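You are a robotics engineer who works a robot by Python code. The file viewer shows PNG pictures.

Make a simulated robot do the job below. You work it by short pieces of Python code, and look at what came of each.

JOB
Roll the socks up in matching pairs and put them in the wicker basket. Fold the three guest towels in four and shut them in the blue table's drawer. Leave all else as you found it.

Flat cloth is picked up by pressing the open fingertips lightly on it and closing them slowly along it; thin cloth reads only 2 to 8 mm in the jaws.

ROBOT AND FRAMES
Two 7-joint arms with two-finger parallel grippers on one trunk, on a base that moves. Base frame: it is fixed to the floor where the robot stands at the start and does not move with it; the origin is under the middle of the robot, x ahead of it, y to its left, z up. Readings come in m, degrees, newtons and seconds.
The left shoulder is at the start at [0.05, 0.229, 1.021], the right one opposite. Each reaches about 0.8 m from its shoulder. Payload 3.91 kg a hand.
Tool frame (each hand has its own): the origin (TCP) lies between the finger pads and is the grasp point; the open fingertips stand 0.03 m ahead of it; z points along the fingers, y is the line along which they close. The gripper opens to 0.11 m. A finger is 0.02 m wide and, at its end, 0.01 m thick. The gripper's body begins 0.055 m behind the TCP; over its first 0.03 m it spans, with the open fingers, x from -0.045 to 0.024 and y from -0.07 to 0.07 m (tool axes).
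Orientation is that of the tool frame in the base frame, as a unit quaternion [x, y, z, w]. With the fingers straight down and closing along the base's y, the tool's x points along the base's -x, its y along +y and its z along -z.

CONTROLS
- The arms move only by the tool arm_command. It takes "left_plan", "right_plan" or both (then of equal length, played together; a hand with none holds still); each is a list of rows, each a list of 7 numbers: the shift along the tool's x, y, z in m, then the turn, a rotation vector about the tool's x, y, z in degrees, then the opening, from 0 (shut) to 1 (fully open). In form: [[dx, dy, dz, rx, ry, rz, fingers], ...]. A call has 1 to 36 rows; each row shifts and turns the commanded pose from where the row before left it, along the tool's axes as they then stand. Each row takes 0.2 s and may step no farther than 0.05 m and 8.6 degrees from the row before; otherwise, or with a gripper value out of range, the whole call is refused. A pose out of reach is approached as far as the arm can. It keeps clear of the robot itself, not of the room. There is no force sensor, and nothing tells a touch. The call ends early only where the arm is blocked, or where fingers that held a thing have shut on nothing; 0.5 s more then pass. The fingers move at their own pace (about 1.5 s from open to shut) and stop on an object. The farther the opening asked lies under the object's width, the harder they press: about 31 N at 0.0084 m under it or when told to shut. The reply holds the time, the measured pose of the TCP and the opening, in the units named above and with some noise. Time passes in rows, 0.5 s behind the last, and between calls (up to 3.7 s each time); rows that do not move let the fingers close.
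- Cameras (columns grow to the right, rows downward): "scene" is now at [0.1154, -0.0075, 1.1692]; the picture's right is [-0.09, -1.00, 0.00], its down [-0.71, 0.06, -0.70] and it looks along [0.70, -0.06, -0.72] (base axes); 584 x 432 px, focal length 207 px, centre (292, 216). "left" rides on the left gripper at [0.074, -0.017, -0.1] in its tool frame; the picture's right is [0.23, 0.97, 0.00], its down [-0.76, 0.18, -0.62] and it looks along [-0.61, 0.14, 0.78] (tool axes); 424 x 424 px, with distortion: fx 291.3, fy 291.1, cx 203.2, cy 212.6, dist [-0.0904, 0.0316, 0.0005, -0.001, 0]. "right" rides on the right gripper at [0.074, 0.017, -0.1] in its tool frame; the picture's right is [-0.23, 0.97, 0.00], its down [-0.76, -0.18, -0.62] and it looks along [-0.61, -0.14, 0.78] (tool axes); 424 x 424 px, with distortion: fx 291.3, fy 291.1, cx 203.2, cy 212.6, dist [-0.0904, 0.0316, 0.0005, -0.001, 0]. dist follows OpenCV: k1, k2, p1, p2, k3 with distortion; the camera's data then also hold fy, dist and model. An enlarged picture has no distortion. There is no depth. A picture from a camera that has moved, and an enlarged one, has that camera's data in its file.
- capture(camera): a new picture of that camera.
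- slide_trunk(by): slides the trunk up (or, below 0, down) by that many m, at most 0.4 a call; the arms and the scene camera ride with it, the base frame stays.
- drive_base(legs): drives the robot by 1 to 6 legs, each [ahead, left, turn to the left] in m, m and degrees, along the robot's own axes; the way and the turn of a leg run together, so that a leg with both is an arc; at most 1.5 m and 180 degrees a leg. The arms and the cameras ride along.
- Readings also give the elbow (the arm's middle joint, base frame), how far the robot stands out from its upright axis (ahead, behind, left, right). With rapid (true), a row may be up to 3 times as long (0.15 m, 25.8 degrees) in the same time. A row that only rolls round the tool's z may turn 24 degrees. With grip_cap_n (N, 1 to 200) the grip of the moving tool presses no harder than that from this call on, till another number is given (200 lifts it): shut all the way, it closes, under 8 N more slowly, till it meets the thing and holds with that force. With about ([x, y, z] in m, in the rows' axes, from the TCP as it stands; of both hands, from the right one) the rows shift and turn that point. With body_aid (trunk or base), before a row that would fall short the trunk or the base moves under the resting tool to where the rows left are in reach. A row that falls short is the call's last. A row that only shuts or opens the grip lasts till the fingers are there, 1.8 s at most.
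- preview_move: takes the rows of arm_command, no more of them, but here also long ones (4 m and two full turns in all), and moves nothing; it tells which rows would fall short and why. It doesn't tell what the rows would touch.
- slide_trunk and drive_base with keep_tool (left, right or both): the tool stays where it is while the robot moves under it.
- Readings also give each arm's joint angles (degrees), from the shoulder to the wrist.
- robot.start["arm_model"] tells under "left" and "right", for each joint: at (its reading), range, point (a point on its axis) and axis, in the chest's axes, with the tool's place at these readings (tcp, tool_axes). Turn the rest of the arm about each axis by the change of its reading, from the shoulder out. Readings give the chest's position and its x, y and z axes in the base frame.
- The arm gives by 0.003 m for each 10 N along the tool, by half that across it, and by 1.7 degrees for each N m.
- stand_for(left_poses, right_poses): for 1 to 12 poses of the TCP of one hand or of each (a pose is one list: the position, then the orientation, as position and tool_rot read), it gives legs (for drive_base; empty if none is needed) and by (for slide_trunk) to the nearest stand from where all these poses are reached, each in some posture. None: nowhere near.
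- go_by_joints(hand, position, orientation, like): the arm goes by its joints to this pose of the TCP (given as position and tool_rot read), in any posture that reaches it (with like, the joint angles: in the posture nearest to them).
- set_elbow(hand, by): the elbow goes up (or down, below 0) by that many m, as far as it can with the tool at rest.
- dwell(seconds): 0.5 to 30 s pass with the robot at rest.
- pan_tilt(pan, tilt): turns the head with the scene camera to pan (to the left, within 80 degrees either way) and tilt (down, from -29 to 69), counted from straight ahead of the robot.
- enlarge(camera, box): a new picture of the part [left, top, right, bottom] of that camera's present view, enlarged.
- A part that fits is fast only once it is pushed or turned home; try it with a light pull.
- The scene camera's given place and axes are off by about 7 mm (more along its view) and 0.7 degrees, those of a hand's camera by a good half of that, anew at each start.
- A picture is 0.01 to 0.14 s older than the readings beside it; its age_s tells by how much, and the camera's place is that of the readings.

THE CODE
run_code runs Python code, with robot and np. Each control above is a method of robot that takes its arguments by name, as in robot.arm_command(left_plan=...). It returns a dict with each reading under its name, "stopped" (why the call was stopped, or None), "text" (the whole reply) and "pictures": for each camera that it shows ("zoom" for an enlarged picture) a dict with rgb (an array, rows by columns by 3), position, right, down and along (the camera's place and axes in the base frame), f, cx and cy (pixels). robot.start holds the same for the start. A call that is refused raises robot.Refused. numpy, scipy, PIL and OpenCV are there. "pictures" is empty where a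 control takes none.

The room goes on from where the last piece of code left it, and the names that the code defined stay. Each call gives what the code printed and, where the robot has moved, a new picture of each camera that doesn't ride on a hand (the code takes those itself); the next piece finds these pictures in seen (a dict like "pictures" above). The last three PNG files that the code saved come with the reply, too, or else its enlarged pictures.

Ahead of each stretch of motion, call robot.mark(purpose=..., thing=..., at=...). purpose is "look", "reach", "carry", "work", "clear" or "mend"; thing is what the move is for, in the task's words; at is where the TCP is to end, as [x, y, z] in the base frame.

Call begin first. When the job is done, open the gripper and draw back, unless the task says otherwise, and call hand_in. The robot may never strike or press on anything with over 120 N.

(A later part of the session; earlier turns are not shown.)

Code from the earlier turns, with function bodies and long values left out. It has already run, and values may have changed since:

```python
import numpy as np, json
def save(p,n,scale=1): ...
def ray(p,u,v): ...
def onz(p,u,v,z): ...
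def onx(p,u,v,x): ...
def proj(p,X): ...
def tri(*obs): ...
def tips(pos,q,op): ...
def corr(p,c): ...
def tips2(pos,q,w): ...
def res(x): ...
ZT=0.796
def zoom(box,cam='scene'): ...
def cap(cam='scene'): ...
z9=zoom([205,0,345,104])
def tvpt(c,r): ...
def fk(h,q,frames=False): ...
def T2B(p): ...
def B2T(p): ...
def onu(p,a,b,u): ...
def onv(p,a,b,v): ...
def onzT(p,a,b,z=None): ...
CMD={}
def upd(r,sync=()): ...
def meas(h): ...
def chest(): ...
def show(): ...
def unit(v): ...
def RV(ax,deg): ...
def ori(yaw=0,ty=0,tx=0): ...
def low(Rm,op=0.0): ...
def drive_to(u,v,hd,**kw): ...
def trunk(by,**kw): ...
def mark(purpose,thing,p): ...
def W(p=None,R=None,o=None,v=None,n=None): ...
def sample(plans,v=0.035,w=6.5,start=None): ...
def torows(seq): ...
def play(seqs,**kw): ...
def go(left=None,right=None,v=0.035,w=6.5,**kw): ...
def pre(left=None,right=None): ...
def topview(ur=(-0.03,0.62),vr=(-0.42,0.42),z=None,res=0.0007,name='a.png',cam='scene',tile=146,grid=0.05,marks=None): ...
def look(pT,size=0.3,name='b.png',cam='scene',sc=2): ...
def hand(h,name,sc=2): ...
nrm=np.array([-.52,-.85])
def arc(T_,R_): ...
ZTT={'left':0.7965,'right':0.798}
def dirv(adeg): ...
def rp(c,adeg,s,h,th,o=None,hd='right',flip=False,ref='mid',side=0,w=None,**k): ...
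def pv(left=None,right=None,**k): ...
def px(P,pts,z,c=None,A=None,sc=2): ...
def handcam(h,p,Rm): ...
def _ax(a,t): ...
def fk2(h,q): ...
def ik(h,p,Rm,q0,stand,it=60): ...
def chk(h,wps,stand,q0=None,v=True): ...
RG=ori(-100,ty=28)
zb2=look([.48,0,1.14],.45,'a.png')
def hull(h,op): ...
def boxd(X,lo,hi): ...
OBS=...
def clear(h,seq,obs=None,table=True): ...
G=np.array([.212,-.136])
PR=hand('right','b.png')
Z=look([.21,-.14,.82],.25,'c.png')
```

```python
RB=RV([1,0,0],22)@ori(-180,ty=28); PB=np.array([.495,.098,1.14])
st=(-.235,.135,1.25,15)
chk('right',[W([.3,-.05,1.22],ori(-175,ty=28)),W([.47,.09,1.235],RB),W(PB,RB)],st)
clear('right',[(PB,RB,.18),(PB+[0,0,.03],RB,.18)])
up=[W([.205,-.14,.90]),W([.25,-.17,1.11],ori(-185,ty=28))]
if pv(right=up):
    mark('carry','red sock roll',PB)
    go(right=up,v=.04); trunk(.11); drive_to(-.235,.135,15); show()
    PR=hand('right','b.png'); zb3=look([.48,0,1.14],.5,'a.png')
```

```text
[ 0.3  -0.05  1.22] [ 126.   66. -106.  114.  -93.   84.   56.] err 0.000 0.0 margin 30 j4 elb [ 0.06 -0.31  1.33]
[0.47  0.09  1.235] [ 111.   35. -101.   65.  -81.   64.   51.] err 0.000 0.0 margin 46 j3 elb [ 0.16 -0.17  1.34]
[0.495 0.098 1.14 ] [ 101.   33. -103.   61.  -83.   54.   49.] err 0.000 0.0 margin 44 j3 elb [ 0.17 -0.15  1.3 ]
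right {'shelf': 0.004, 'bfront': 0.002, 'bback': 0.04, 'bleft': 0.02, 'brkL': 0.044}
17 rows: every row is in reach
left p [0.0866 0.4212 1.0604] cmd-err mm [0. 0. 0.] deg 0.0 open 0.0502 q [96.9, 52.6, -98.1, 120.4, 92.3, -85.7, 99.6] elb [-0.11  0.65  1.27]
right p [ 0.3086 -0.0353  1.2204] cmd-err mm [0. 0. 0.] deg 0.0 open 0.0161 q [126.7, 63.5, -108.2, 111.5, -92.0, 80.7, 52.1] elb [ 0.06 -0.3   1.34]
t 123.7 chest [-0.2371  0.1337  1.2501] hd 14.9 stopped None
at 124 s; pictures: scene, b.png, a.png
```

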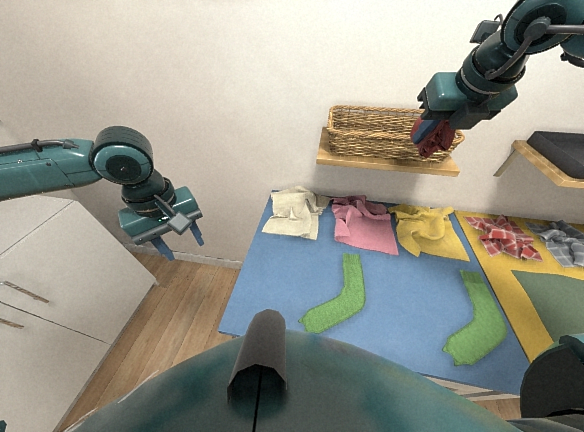

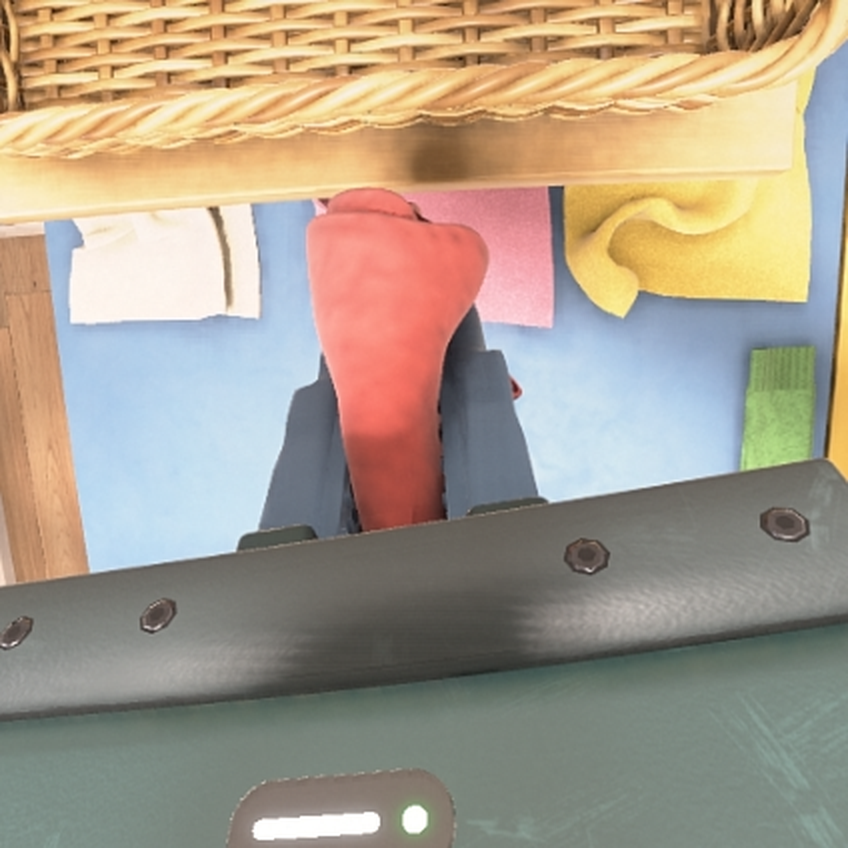

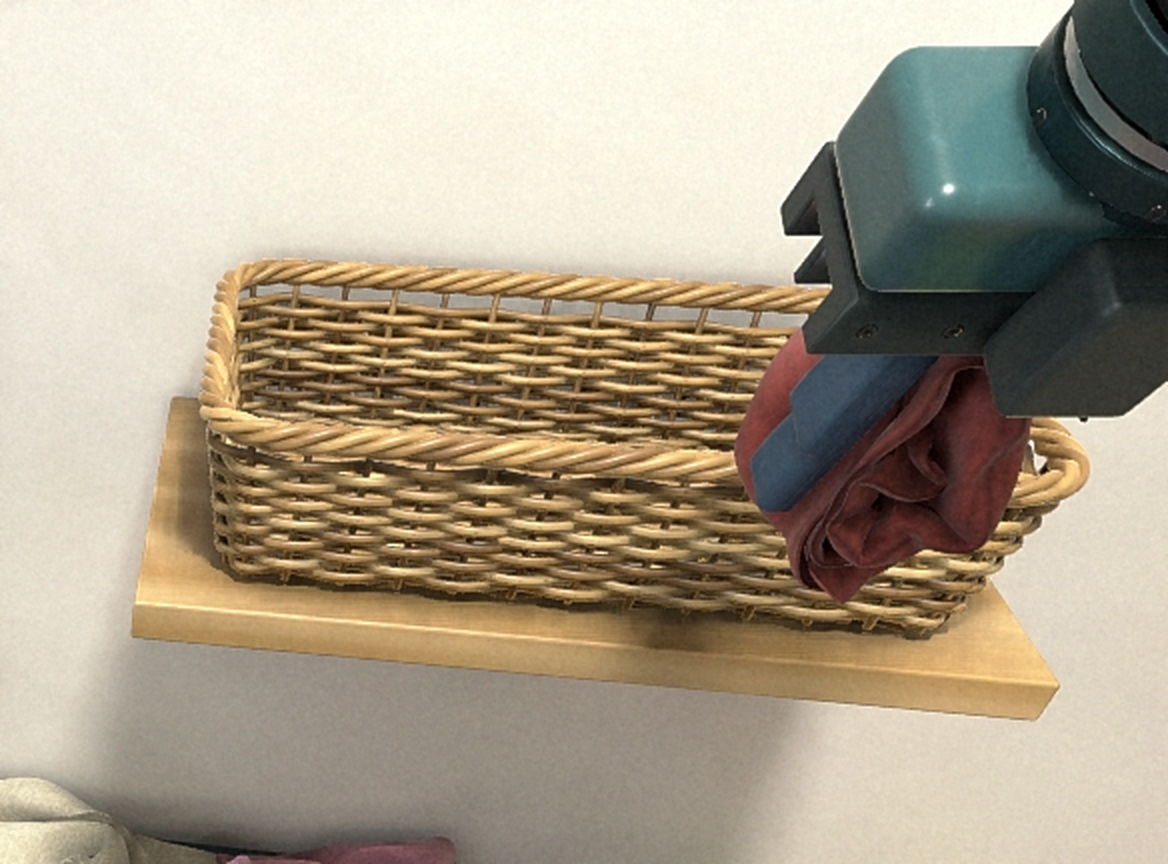

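```python
for z in(1.16,1.165,1.17): print(z,onzT(PR,424/2,95/2,z),onzT(zb3,560/2,455/2,z),onzT(zb3,560/2,285/2,z),onzT(zb3,220/2,345/2,z))
print(onzT(PR,20/2,60/2,1.10),onzT(PR,712/2,20/2,1.10))
RB=RV([1,0,0],20)@ori(-180,ty=21); PB=np.array([.497,.100,1.142])
inb=[W([.42,.06,1.245],RV([1,0,0],10)@ori(-178,ty=24)),W([.487,.088,1.225],RB),W([.496,.094,1.17],v=.025),W(PB,v=.015)]
clear('right',sample({'right':inb})['right']); pv(right=inb)
```

```text
1.16 [ 0.3944 -0.0354  1.16  ] [0.4099 0.0247 1.16  ] [0.5941 0.0035 1.16  ] [0.4944 0.1587 1.16  ]
1.165 [ 0.3926 -0.0357  1.165 ] [0.3985 0.0275 1.165 ] [0.5788 0.0068 1.165 ] [0.4812 0.1586 1.165 ]
1.17 [ 0.3908 -0.036   1.17  ] [0.3872 0.0304 1.17  ] [0.5635 0.01   1.17  ] [0.4681 0.1586 1.17  ]
[0.4456 0.1422 1.1   ] [ 0.4377 -0.1422  1.1   ]
right {'shelf': 0.009, 'bfront': 0.014, 'bback': 0.041, 'bleft': 0.028, 'wall': 0.033, 'brkL': 0.044}
12 rows: every row is in reach
at 124 s; pictures: scene
```

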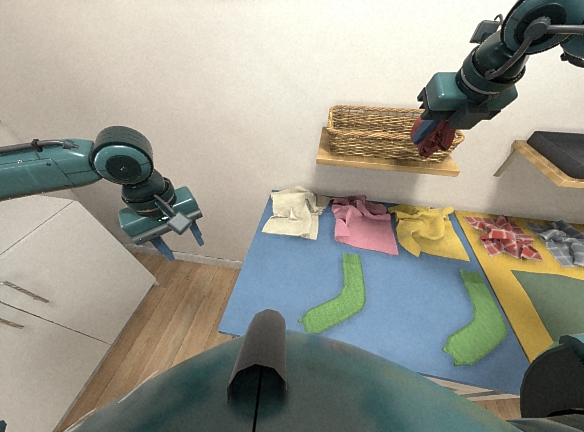

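```python
inb=[W([.39,.04,1.255],RV([1,0,0],8)@ori(-176,ty=25)),W([.487,.088,1.24],RB),W([.496,.094,1.175],v=.025),W(PB,v=.015)]
if pv(right=inb):
    go(right=inb); show()
    PR=hand('right','b.png'); zb3=look([.48,0.05,1.14],.4,'a.png')
```

```text
13 rows: every row is in reach
left p [0.0863 0.4215 1.0606] cmd-err mm [-0.3  0.3  0.2] deg 0.2 open 0.0502 q [96.9, 52.6, -98.1, 120.4, 92.3, -85.7, 99.6] elb [-0.11  0.65  1.27]
right p [0.4964 0.1008 1.1427] cmd-err mm [-0.6  0.8  0.7] deg 0.5 open 0.0158 q [99.9, 26.8, -100.1, 48.6, -76.8, 63.1, 38.8] elb [ 0.18 -0.12  1.3 ]
t 126.9 chest [-0.2375  0.1338  1.25  ] hd 14.9 stopped None
at 127 s; pictures: scene, b.png, a.png
```

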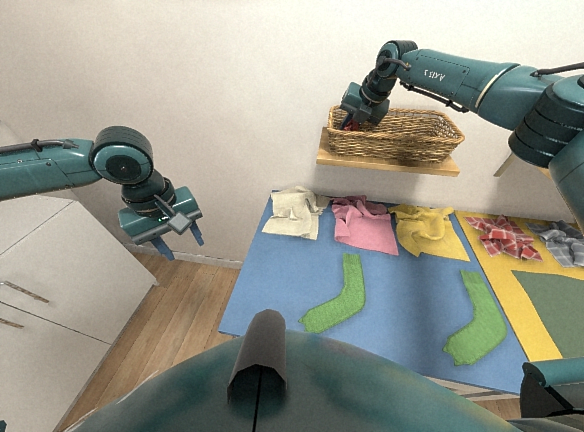

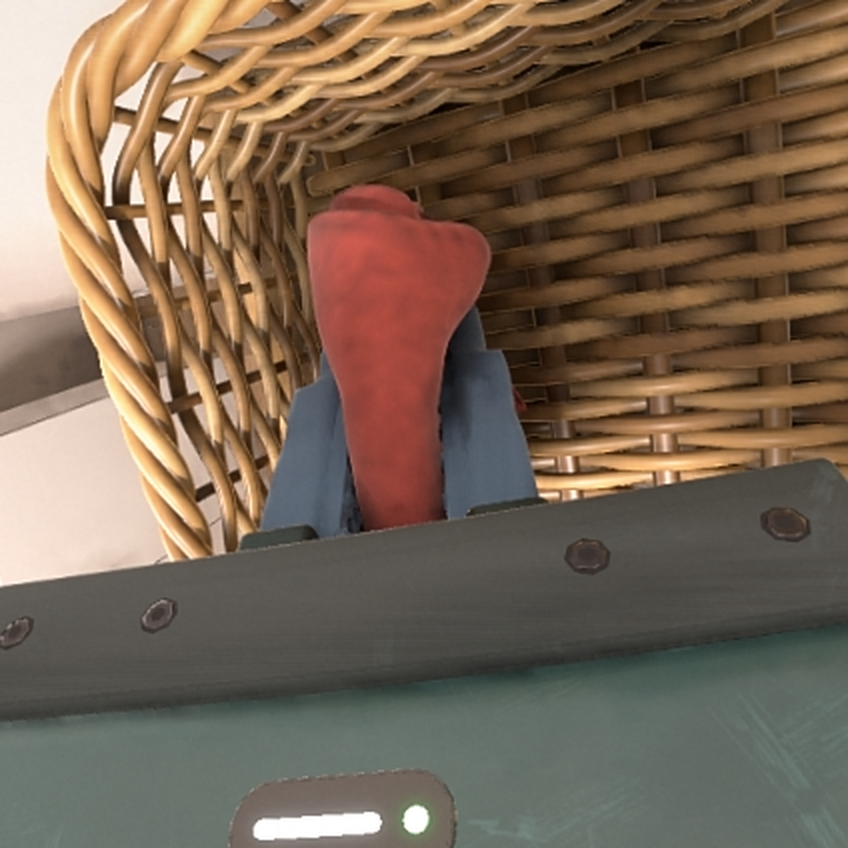

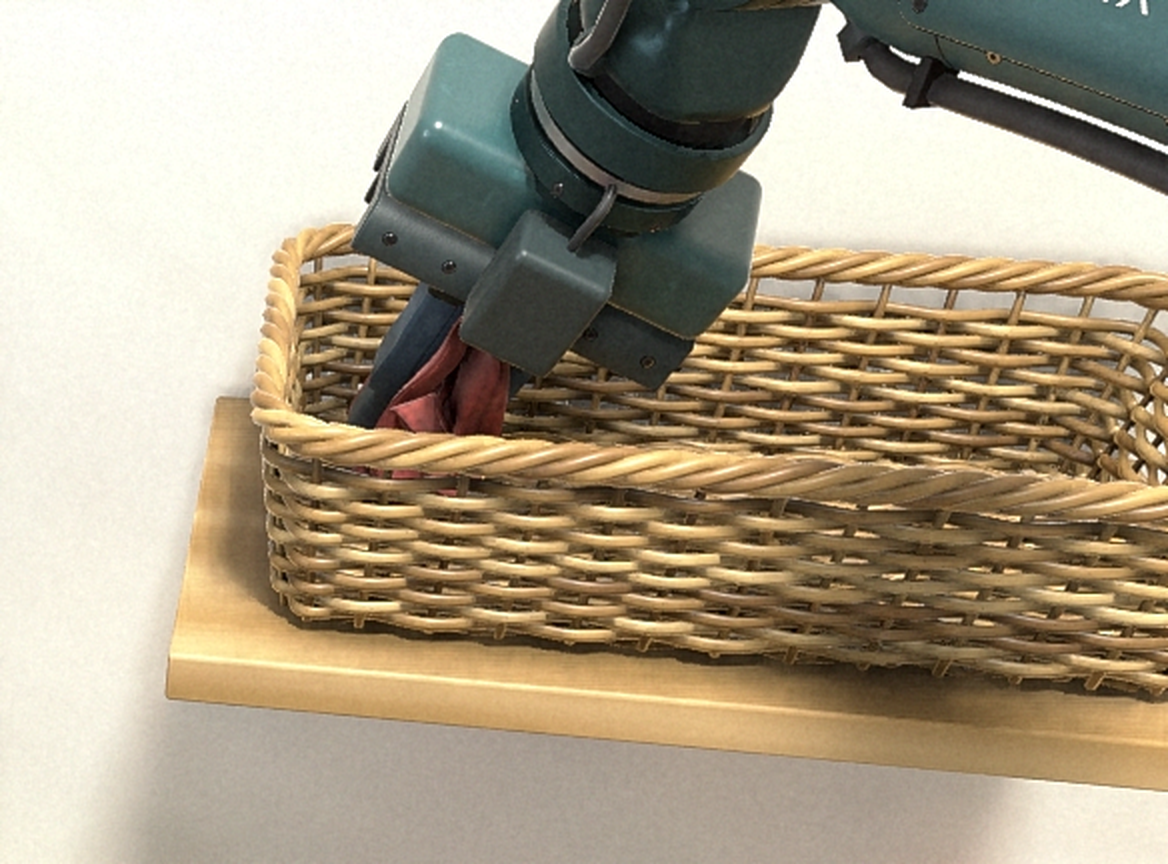

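```python
def tipW(tip,Rm,o,sy,**k): return W(np.array(tip)-Rm[:,2]*.03-sy*Rm[:,1]*o/2,Rm,o,**k)
rt=PB+RB[:,2]*.03-RB[:,1]*.008
R2=RV([1,0,0],9)@ori(-180,ty=19)
rel=[tipW(rt+[0,.002,.004],RV([1,0,0],15)@ori(-180,ty=20),.036,-1,n=2),tipW(rt+[0,.003,.007],R2,.066,-1,n=3)]
rel+=[W(rel[-1]['p']+[-.012,0,.05],v=.02),W(rel[-1]['p']+[-.035,0,.11])]
clear('right',sample({'right':rel})['right'])
if pv(right=rel):
    mark('clear','red sock roll',rel[-1]['p'])
    go(right=rel); show()
    PR=hand('right','b.png'); zb3=look([.48,0.05,1.14],.4,'a.png')
```

```text
right {'shelf': 0.007, 'bfront': 0.014, 'bback': 0.041, 'bleft': 0.013, 'wall': 0.028, 'brkL': 0.044}
11 rows: every row is in reach
left p [0.0863 0.4215 1.0606] cmd-err mm [-0.3  0.3  0.2] deg 0.1 open 0.0502 q [96.9, 52.6, -98.1, 120.4, 92.3, -85.7, 99.6] elb [-0.11  0.65  1.27]
right p [0.4625 0.0831 1.2579] cmd-err mm [-0.5  0.  -0.4] deg 0.3 open 0.066 q [113.0, 23.7, -101.4, 46.7, -78.2, 82.5, 39.0] elb [ 0.16 -0.11  1.36]
t 130.1 chest [-0.2375  0.1338  1.25  ] hd 14.9 stopped None
at 130 s; pictures: scene, b.png, a.png
```

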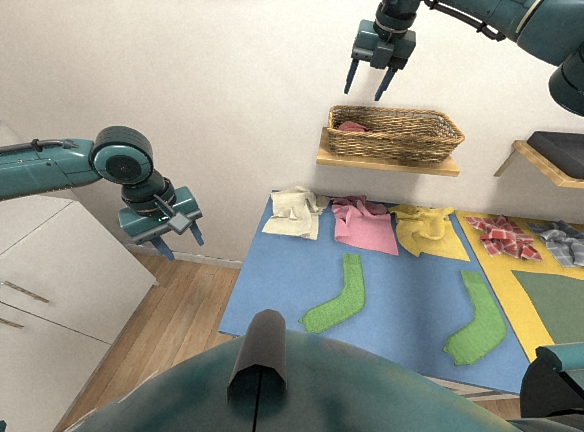

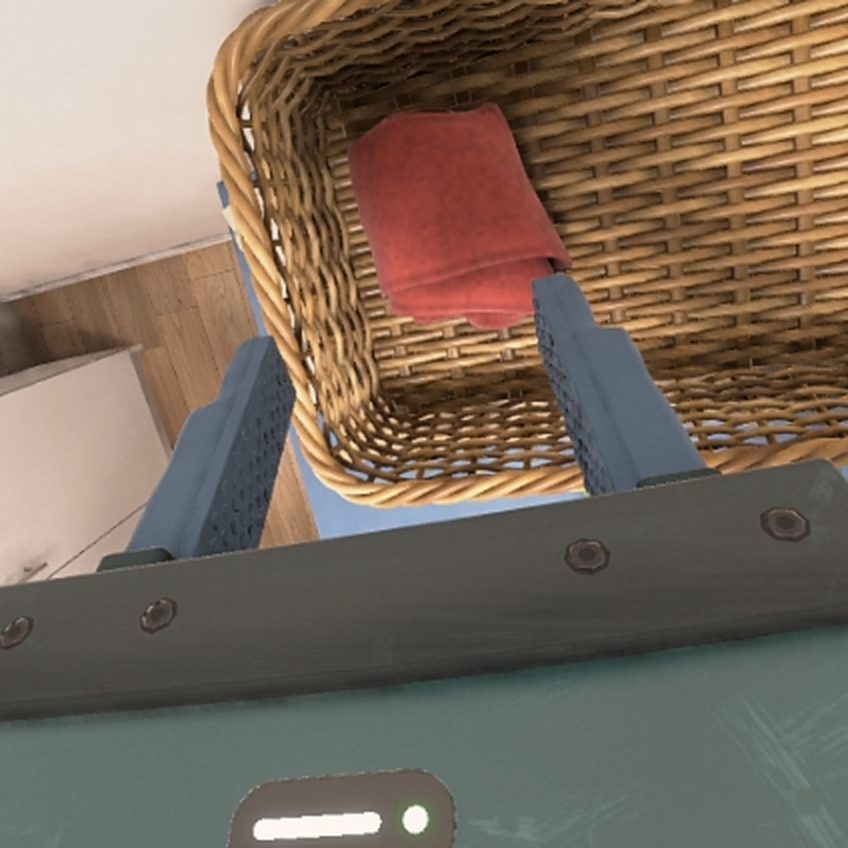

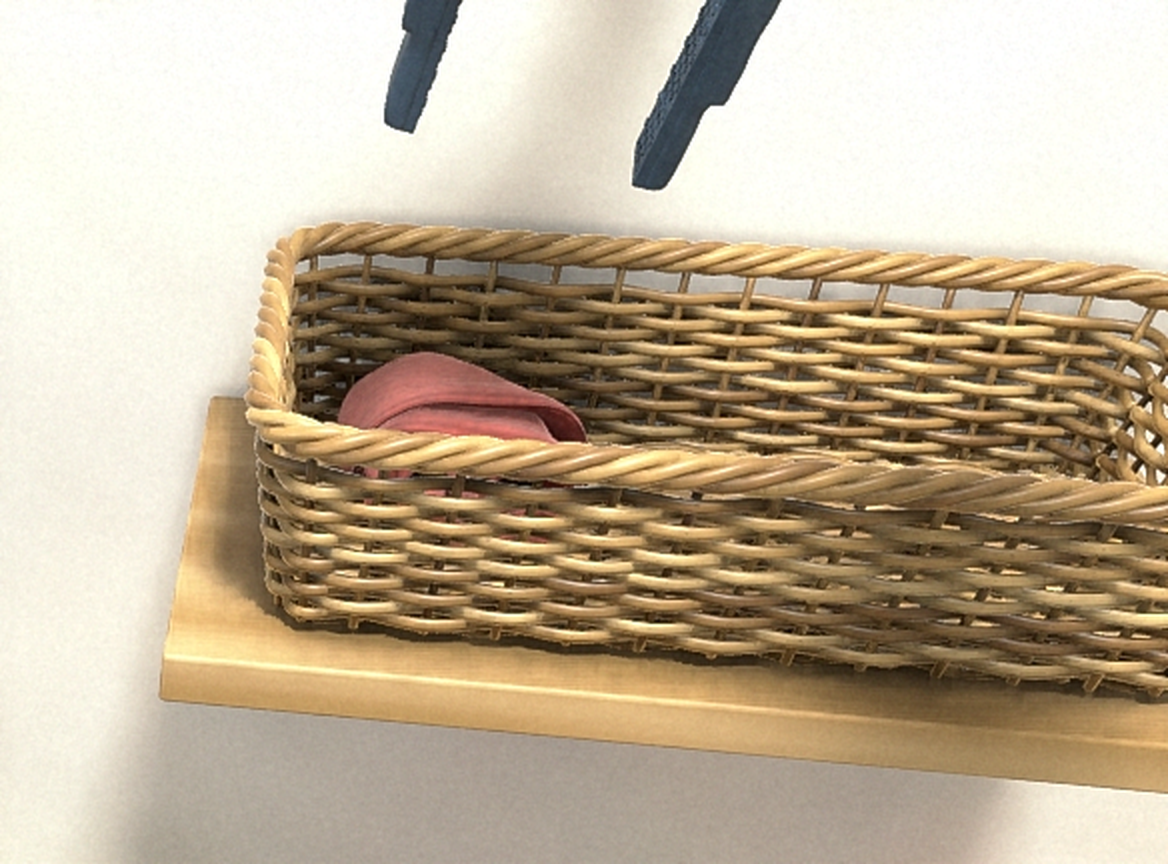

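```python
tv=topview((0,.4),(-.45,.25),z=ZT+.005,res=.0006)
def stack_plan(toe0,A0,cuff0,B0,toe1,A1,cuff1,B1):
    "A: direction from the toe into the sock, B: from the cuff into the sock"
    Lp=lambda c,A,s,h,th,o=None,**k: rp(c,A,s,h,th,o,hd='left',flip=True,**k)
    Rp=lambda c,B,s,h,th,o=None,**k: rp(c,B,s,h,th,o,hd='right',flip=True,**k)
    l=[Lp(toe0,A0,.02,.04,-5,.034),Lp(toe0,A0,.028,.0025,-5,.034,ref='front',v=.02),Lp(toe0,A0,.028,.001,-5,0,ref='front',n=6),W(n=1)]
    r=[Rp(cuff0,B0,.02,.04,-5,.034),Rp(cuff0,B0,.028,.0025,-5,.034,ref='front',v=.02),Rp(cuff0,B0,.028,.001,-5,0,ref='front',n=6),W(n=1)]
    n3=np.r_[nrm,0]; ch3=np.array([.85,-.52,0])
    def ar(w0,w1,lean,flipv):
        def R_(d): return RV(ch3,d)@w1['R']
        z=np.array([0,0,1.])
        return [W(w0['p']+z*.095+n3*.05),W(w1['p']+n3*.075+z*.105,R_(lean)),W(w1['p']+n3*.072+z*.078,v=.02),W(w1['p']+n3*.036+z*.055,R_(lean/2),v=.02),W(w1['p']+z*.012-n3*.006,w1['R'],v=.02)]
    return l,r,ar(l[2],Lp(toe1,A1,.028,.001,-5,0),-22,0),ar(r[2],Rp(cuff1,B1,.028,.001,-5,0),-8,0)
l,r,l2,r2=stack_plan((.051,.154),-56,(.30,.03),180,(.052,-.204),-57,(.30,-.336),180)
print(l2[1]['R'][:,2],l[0]['R'][:,0],r[0]['R'][:,0])
for st in[(-.25,-.08,1.16),(-.25,-.11,1.16),(-.27,-.09,1.16)]:
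    print(st); chk('left',l[2:3]+l2[1:],st,[88,46,-108,117,79,-73,106]); chk('right',r[2:3]+r2[1:2],st,[75,-12,-79,32,-105,81,-45])
```

```text
[-0.1459 -0.3891 -0.9096] [-0.829  -0.5592  0.    ] [0. 1. 0.]
(-0.25, -0.08, 1.16)
[0.065 0.133 0.827] [  82.   61. -114.  130.   64.  -65.  110.] err 0.000 0.0 margin 14 j4 elb [-0.03  0.41  1.13]
[ 0.027 -0.289  0.932] [ 79.  -9. -91.  93.  83. -67. 135.] err 0.000 0.0 margin 14 j2 elb [0.1  0.08 1.1 ]
[ 0.028 -0.286  0.905] [ 75.  -8. -92.  93.  79. -67. 134.] err 0.000 0.0 margin 15 j2 elb [0.09 0.09 1.08]
[ 0.047 -0.256  0.882] [ 74.  -8. -93.  92.  75. -75. 134.] err 0.000 0.0 margin 15 j2 elb [0.09 0.09 1.08]
[ 0.069 -0.22   0.839] [ 70.  -7. -96.  90.  67. -83. 132.] err 0.000 0.0 margin 16 j2 elb [0.09 0.09 1.05]
[0.275 0.03  0.829] [  73.  -23.  -86.   12. -102.   82.  -50.] err 0.051 4.5 margin 0 j2 elb [ 0.07 -0.17  1.08]
[ 0.236 -0.4    0.934] [  92.   50. -101.   86.  -88.   93.  -54.] err 0.000 0.0 margin 22 j6 elb [ 0.01 -0.53  1.17]
(-0.25, -0.11, 1.16)
[0.065 0.133 0.827] [  83.   67. -115.  130.   65.  -63.  103.] err 0.000 0.0 margin 14 j4 elb [-0.06  0.4   1.13]
[ 0.027 -0.289  0.932] [ 80.  -3. -92. 100.  83. -66. 136.] err 0.000 0.0 margin 20 j2 elb [0.1  0.08 1.11]
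[ 0.028 -0.286  0.905] [ 76.  -3. -93.  99.  80. -65. 135.] err 0.000 0.0 margin 20 j2 elb [0.1  0.08 1.09]
[ 0.047 -0.256  0.882] [ 77.  -3. -96.  98.  76. -73. 135.] err 0.000 0.0 margin 20 j2 elb [0.1  0.09 1.09]
[ 0.069 -0.22   0.839] [  74.   -2. -100.   96.   69.  -79.  134.] err 0.000 0.0 margin 21 j2 elb [0.1  0.09 1.07]
[0.275 0.03  0.829] [  74.  -23.  -82.    2. -105.   80.  -54.] err 0.137 10.4 margin 0 j2 elb [ 0.07 -0.2   1.09]
[ 0.236 -0.4    0.934] [ 157.  -23.  -93.    2. -114.   90. -172.] err 0.744 111.9 margin 0 j2 elb [-0.09 -0.2   1.41]
(-0.27, -0.09, 1.16)
[0.065 0.133 0.827] [  83.   61. -114.  126.   67.  -64.  105.] err 0.000 0.0 margin 18 j4 elb [-0.06  0.4   1.13]
[ 0.027 -0.289  0.932] [ 80.  -6. -91.  92.  85. -66. 132.] err 0.000 0.0 margin 17 j2 elb [0.08 0.08 1.11]
[ 0.028 -0.286  0.905] [ 76.  -6. -92.  91.  82. -66. 130.] err 0.000 0.0 margin 17 j2 elb [0.08 0.09 1.08]
[ 0.047 -0.256  0.882] [ 76.  -6. -94.  91.  77. -74. 131.] err 0.000 0.0 margin 17 j2 elb [0.08 0.09 1.08]
[ 0.069 -0.22   0.839] [ 72.  -5. -97.  89.  69. -81. 129.] err 0.000 0.0 margin 18 j2 elb [0.07 0.09 1.06]
[0.275 0.03  0.829] [  74.  -23.  -82.    2. -105.   80.  -55.] err 0.111 9.6 margin 0 j2 elb [ 0.05 -0.18  1.09]
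[ 0.236 -0.4    0.934] [ 160.  -23.  -91.    2. -113.   90. -172.] err 0.773 114.1 margin 0 j2 elb [-0.13 -0.18  1.42]
at 130 s; pictures: a.png
```

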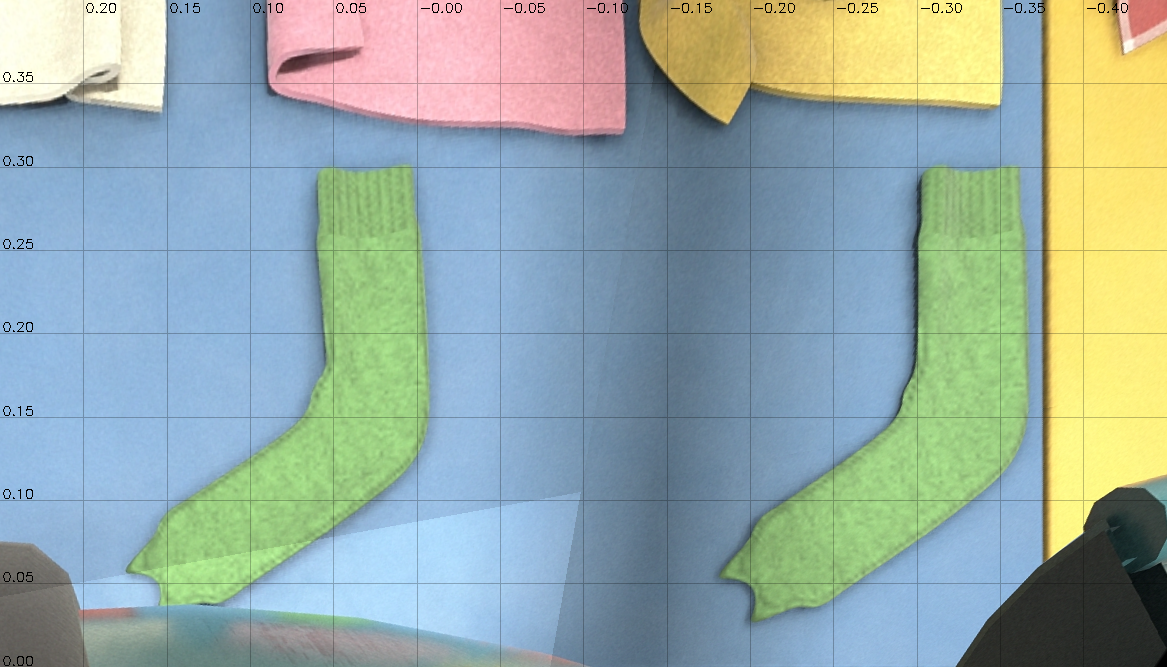

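```python
def before(w,st):
    "the pose to take now so that the hand stands at w after the robot has moved to the stand st"
    c,A_=chest(); M=A_@RV([0,0,1],st[3]).T
    M=RV([0,0,1],np.degrees(np.arctan2(M[1,0],M[0,0])))
    return W(c+M@(w['p']-np.array(st[:3])),M@w['R'],w['o'])
def goto(st):
    c,_=chest()
    if st[2]-c[2]>.015: trunk(st[2]-c[2])
    drive_to(st[0],st[1],st[3])
    c,_=chest()
    if st[2]-c[2]<-.015: trunk(st[2]-c[2])
st=(-.245,-.045,1.15,0)
l,r,l2,r2=stack_plan((.051,.154),-56,(.299,.031),180,(.052,-.204),-57,(.299,-.333),180)
def leaned(w,ax,d):
    tip=w['p']+w['R'][:,2]*.03; R_=RV(ax,d)@w['R']; return W(tip-R_[:,2]*.03+[0,0,.01*abs(np.sin(np.radians(d)))*.7],R_,w['o'],w['v'],w['n'])
r=[leaned(w,[1,0,0],7) if w['p'] is not None else w for w in r]
hl=dict(l[0]); hl['p']=l[0]['p']+[0,.01,.05]; hr=dict(r[0]); hr['p']=r[0]['p']+[-.02,-.04,.05]
bl,br=before(hl,st),before(hr,st); print(bl['p'],br['p'])
pl=[W(),bl]; pr=[W([.31,.18,1.225],ori(-135,ty=14)),br]
clear('right',sample({'left':pl,'right':pr})['right'])
chk('right',[hr]+r[2:3],st,[75,-12,-79,32,-105,81,-45])
if pv(left=pl,right=pr):
    mark('reach','green sock',r[2]['p'])
    go(left=pl,right=pr,v=.04); goto(st); show()
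```

```text
[0.0079 0.4005 1.0164] [0.2438 0.2955 1.0185]
right {'bfront': 0.036, 'bleft': 0.04}
[ 0.262 -0.013  0.919] [ 78.   6. -79.  67. -96.  90. -30.] err 0.000 0.0 margin 25 j6 elb [ 0.11 -0.28  1.09]
[0.274 0.027 0.83 ] [ 73.  -6. -85.  47. -99.  80. -38.] err 0.000 0.0 margin 17 j2 elb [ 0.1  -0.22  1.06]
18 rows: every row is in reach
left p [0.0605 0.1523 0.9169] cmd-err mm [0. 0. 0.] deg 0.0 open 0.0341 q [90.0, 62.3, -101.0, 139.1, 80.0, -78.3, 111.5] elb [-0.03  0.45  1.15]
right p [ 0.2619 -0.0103  0.9191] cmd-err mm [0. 0. 0.] deg 0.0 open 0.033 q [91.3, 5.5, -100.9, 66.9, -76.7, 77.2, -31.1] elb [ 0.12 -0.28  1.15]
t 138.4 chest [-0.2444 -0.0431  1.1504] hd 0.0 stopped None
at 138 s; pictures: scene
```

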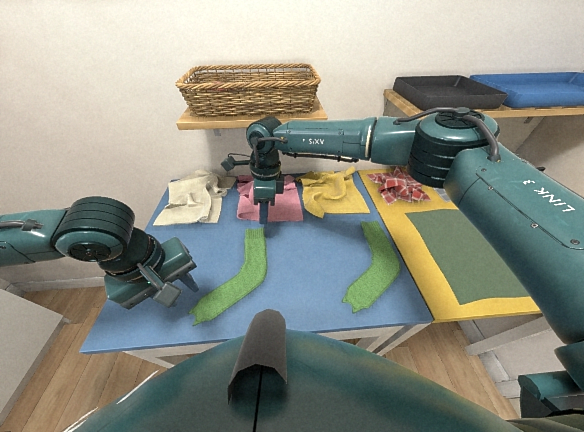

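```python
if pv(left=l+l2,right=r+r2):
    go(left=l,right=r,grip_cap_n=200); show()
    PL=hand('left','a.png'); PR=hand('right','b.png'); Z=look([.17,.07,.80],.4,'c.png')
```

```text
33 rows: every row is in reach
left p [0.0651 0.1327 0.8287] cmd-err mm [-0.  -0.2  1.3] deg 0.1 open 0.0022 q [78.4, 54.6, -107.9, 131.6, 64.0, -70.2, 116.0] elb [-0.    0.43  1.1 ]
right p [0.2735 0.0271 0.8298] cmd-err mm [-0.2 -0.3  0.3] deg 0.1 open 0.0033 q [80.9, -5.7, -103.7, 48.5, -79.8, 71.6, -37.7] elb [ 0.11 -0.22  1.1 ]
t 141.5 chest [-0.2448 -0.0432  1.1501] hd 0.0 stopped None
at 142 s; pictures: scene, a.png, b.png, c.png
```

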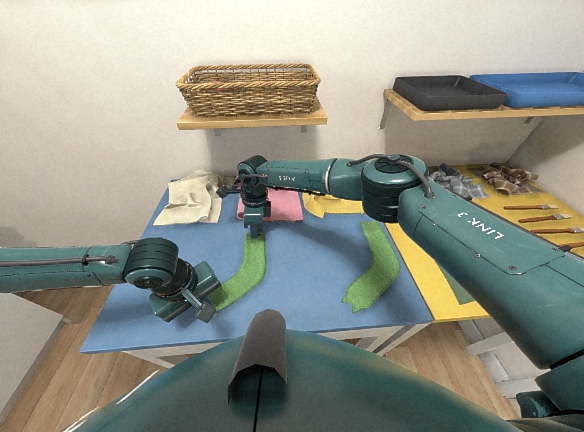

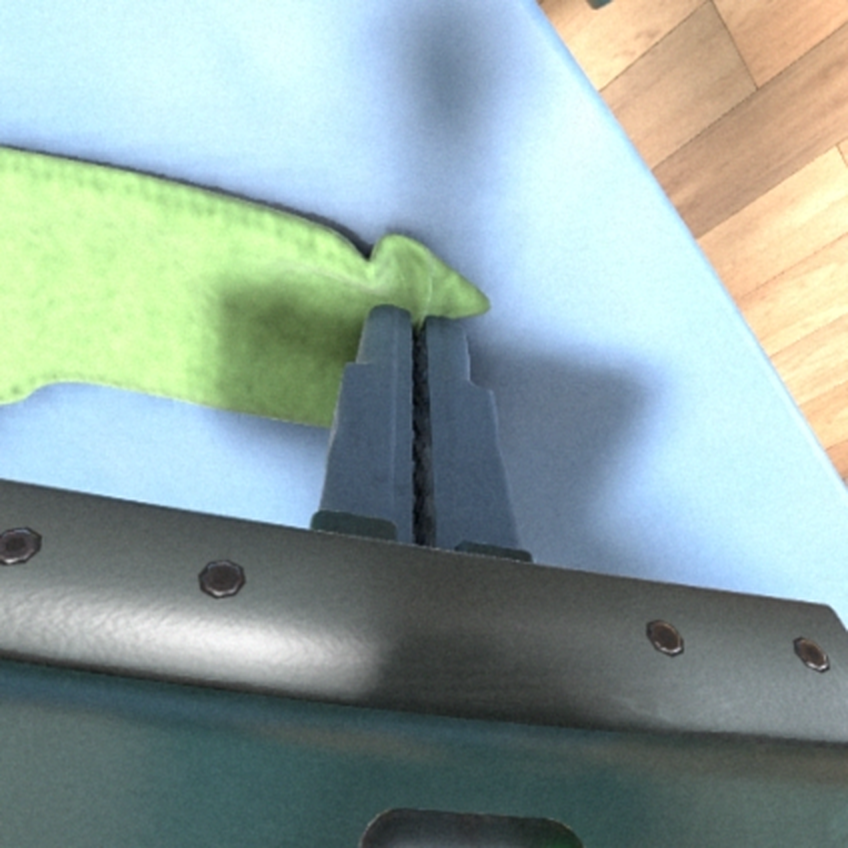

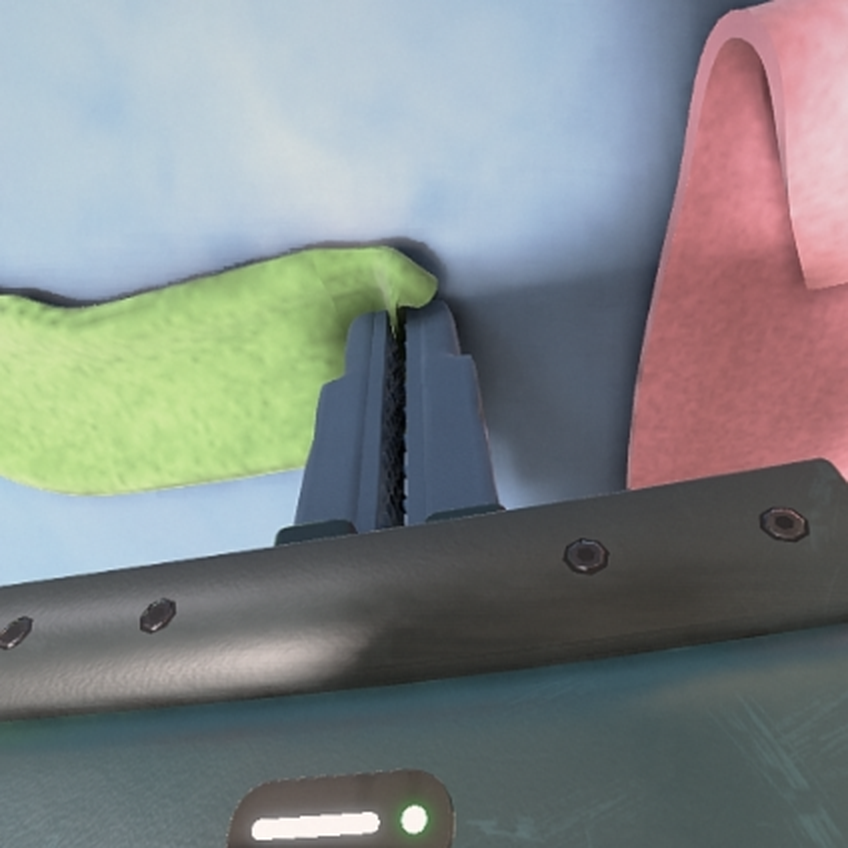

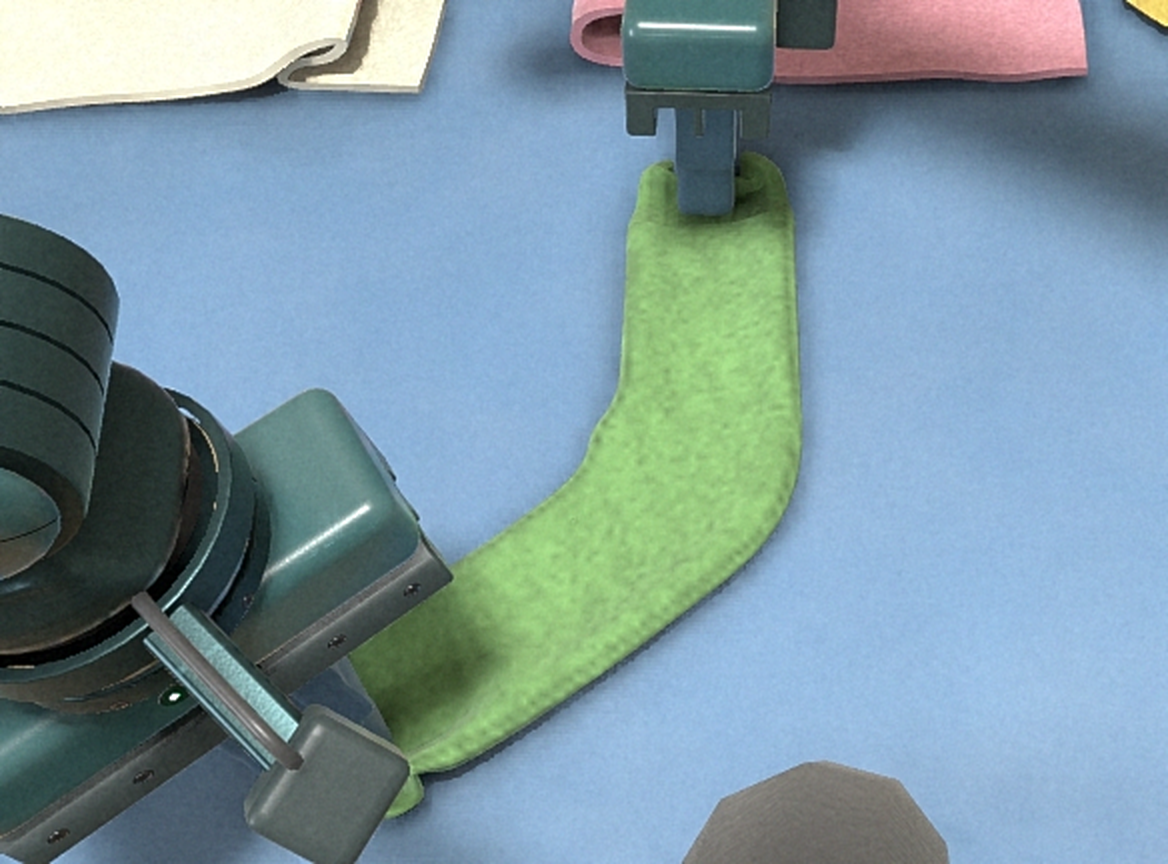

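```python
for L_ in(l2,r2): L_[0]['p']=L_[0]['p']+[0,0,.015]; L_[1]['p']=L_[1]['p']+[0,0,.015]
if pv(left=l2,right=r2):
    mark('carry','green sock',r2[-1]['p'])
    go(left=l2,right=r2); show()
    PL=hand('left','a.png'); PR=hand('right','b.png'); Z=look([.17,-.29,.80],.4,'c.png')
```

```text
23 rows: every row is in reach
left p [ 0.0712 -0.2201  0.839 ] cmd-err mm [ 2.3  0.  -0.4] deg 0.3 open 0.002 q [80.0, -15.3, -103.8, 82.9, 78.1, -74.1, 134.3] elb [0.09 0.09 1.09]
right p [ 0.2773 -0.3277  0.8401] cmd-err mm [ 0.6  0.2 -0.8] deg 0.3 open 0.0033 q [86.7, 42.4, -107.6, 76.0, -84.8, 74.4, -57.1] elb [ 0.05 -0.47  1.13]
t 147.3 chest [-0.2443 -0.0431  1.1501] hd 0.0 stopped None
at 147 s; pictures: scene, a.png, b.png, c.png
```

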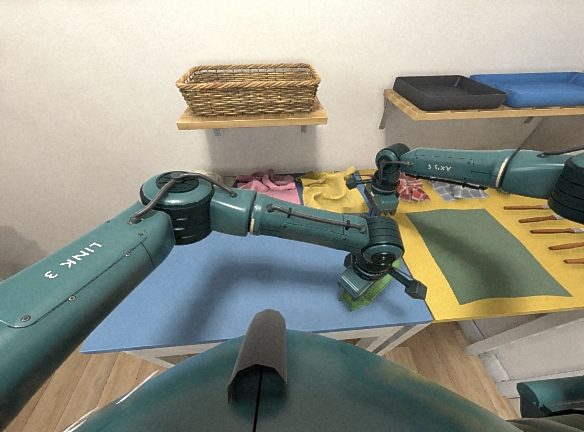

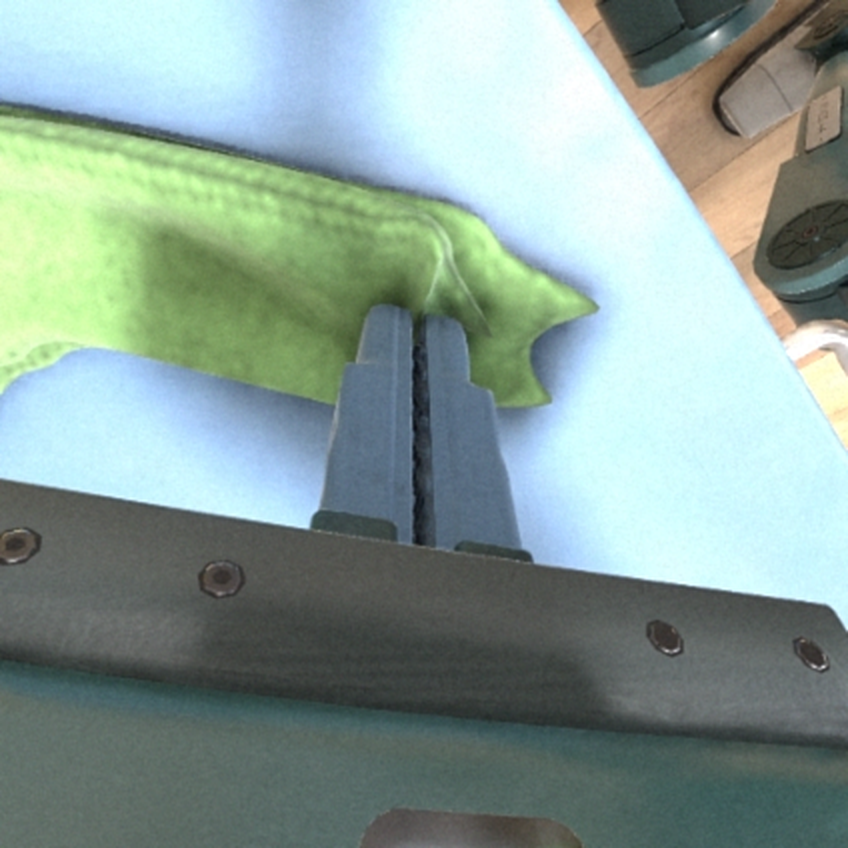

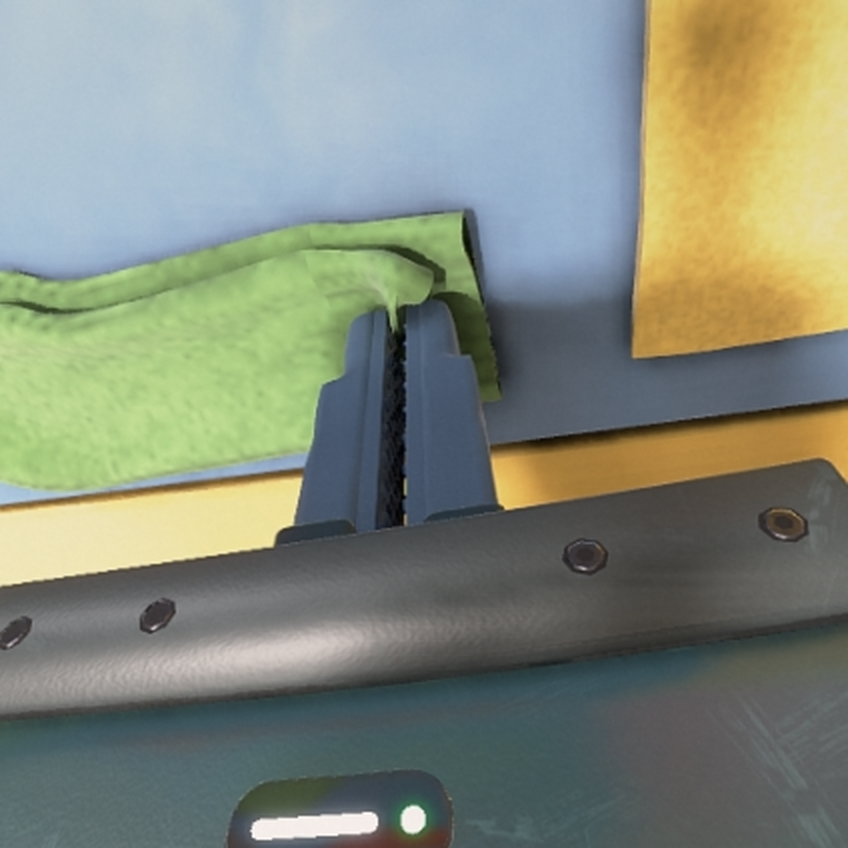

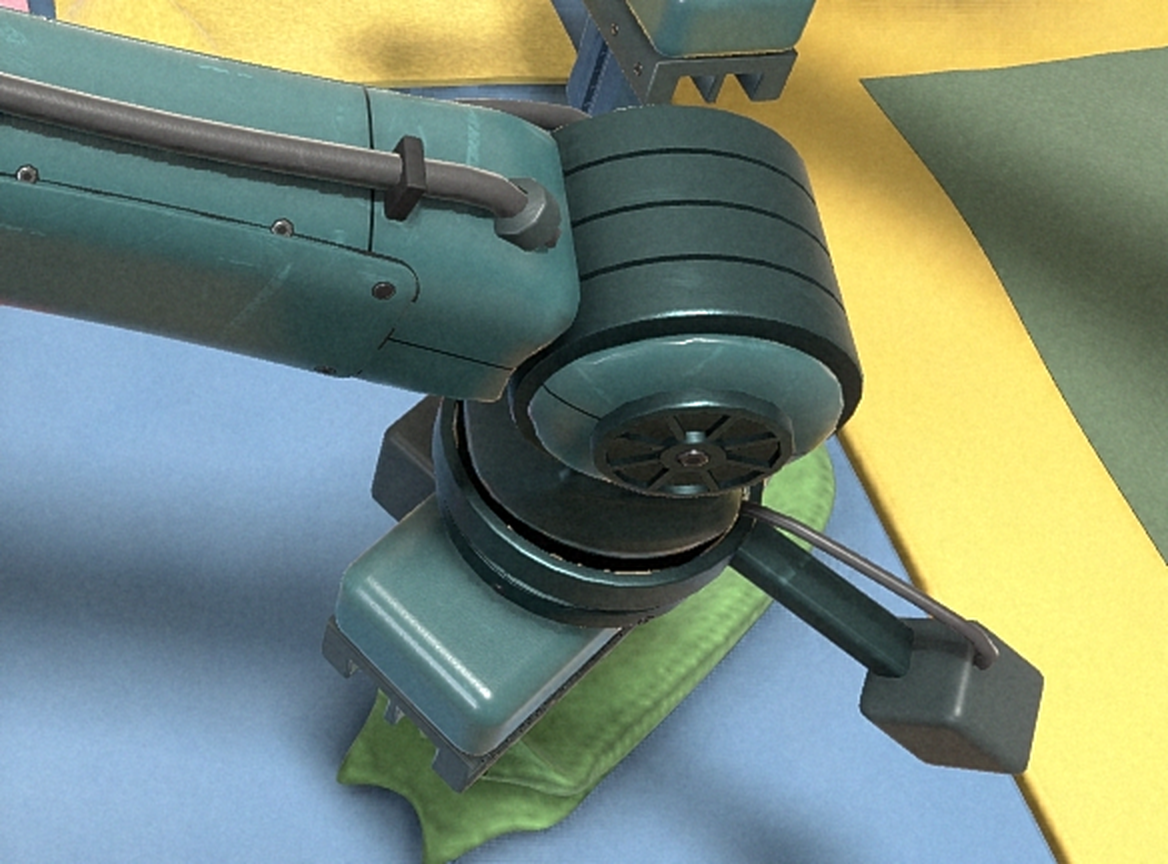

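```python
pl0,Rl0=CMD['left']; pr0,Rr0=CMD['right']
hov=rp((.052,-.204),-57,.05,.075,0,.04)
pl=[W(pl0+Rl0[:,1]*.014+[0,0,.003],o=.032,n=3),W(pl0+Rl0[:,1]*.016+[0,0,.045]),W([.09,.0,.94]),W([.10,.17,.95])]
pr=[W(pr0+Rr0[:,1]*.014+[0,0,.003],o=.032,n=3),W(pr0+Rr0[:,1]*.014+[0,0,.045]),W([.21,-.32,.92],ori(-115)),hov]
if pv(left=pl,right=pr):
    mark('clear','green socks',hov['p'])
    go(left=pl,right=pr); show()
    PR=hand('right','b.png'); Z=look([.15,-.27,.80],.35,'c.png')
```

```text
17 rows: every row is in reach
left p [0.1021 0.17   0.9503] cmd-err mm [ 2.1 -0.   0.3] deg 0.1 open 0.0326 q [94.1, 63.2, -97.5, 131.3, 88.0, -81.0, 101.0] elb [-0.04  0.45  1.16]
right p [ 0.0802 -0.2448  0.9023] cmd-err mm [ 1.   1.1 -0.7] deg 0.4 open 0.04 q [96.9, 57.1, -111.4, 132.5, -97.7, 75.8, 42.7] elb [-0.01 -0.52  1.17]
t 151.3 chest [-0.244  -0.0432  1.1527] hd 0.0 stopped None
at 151 s; pictures: scene, b.png, c.png
```

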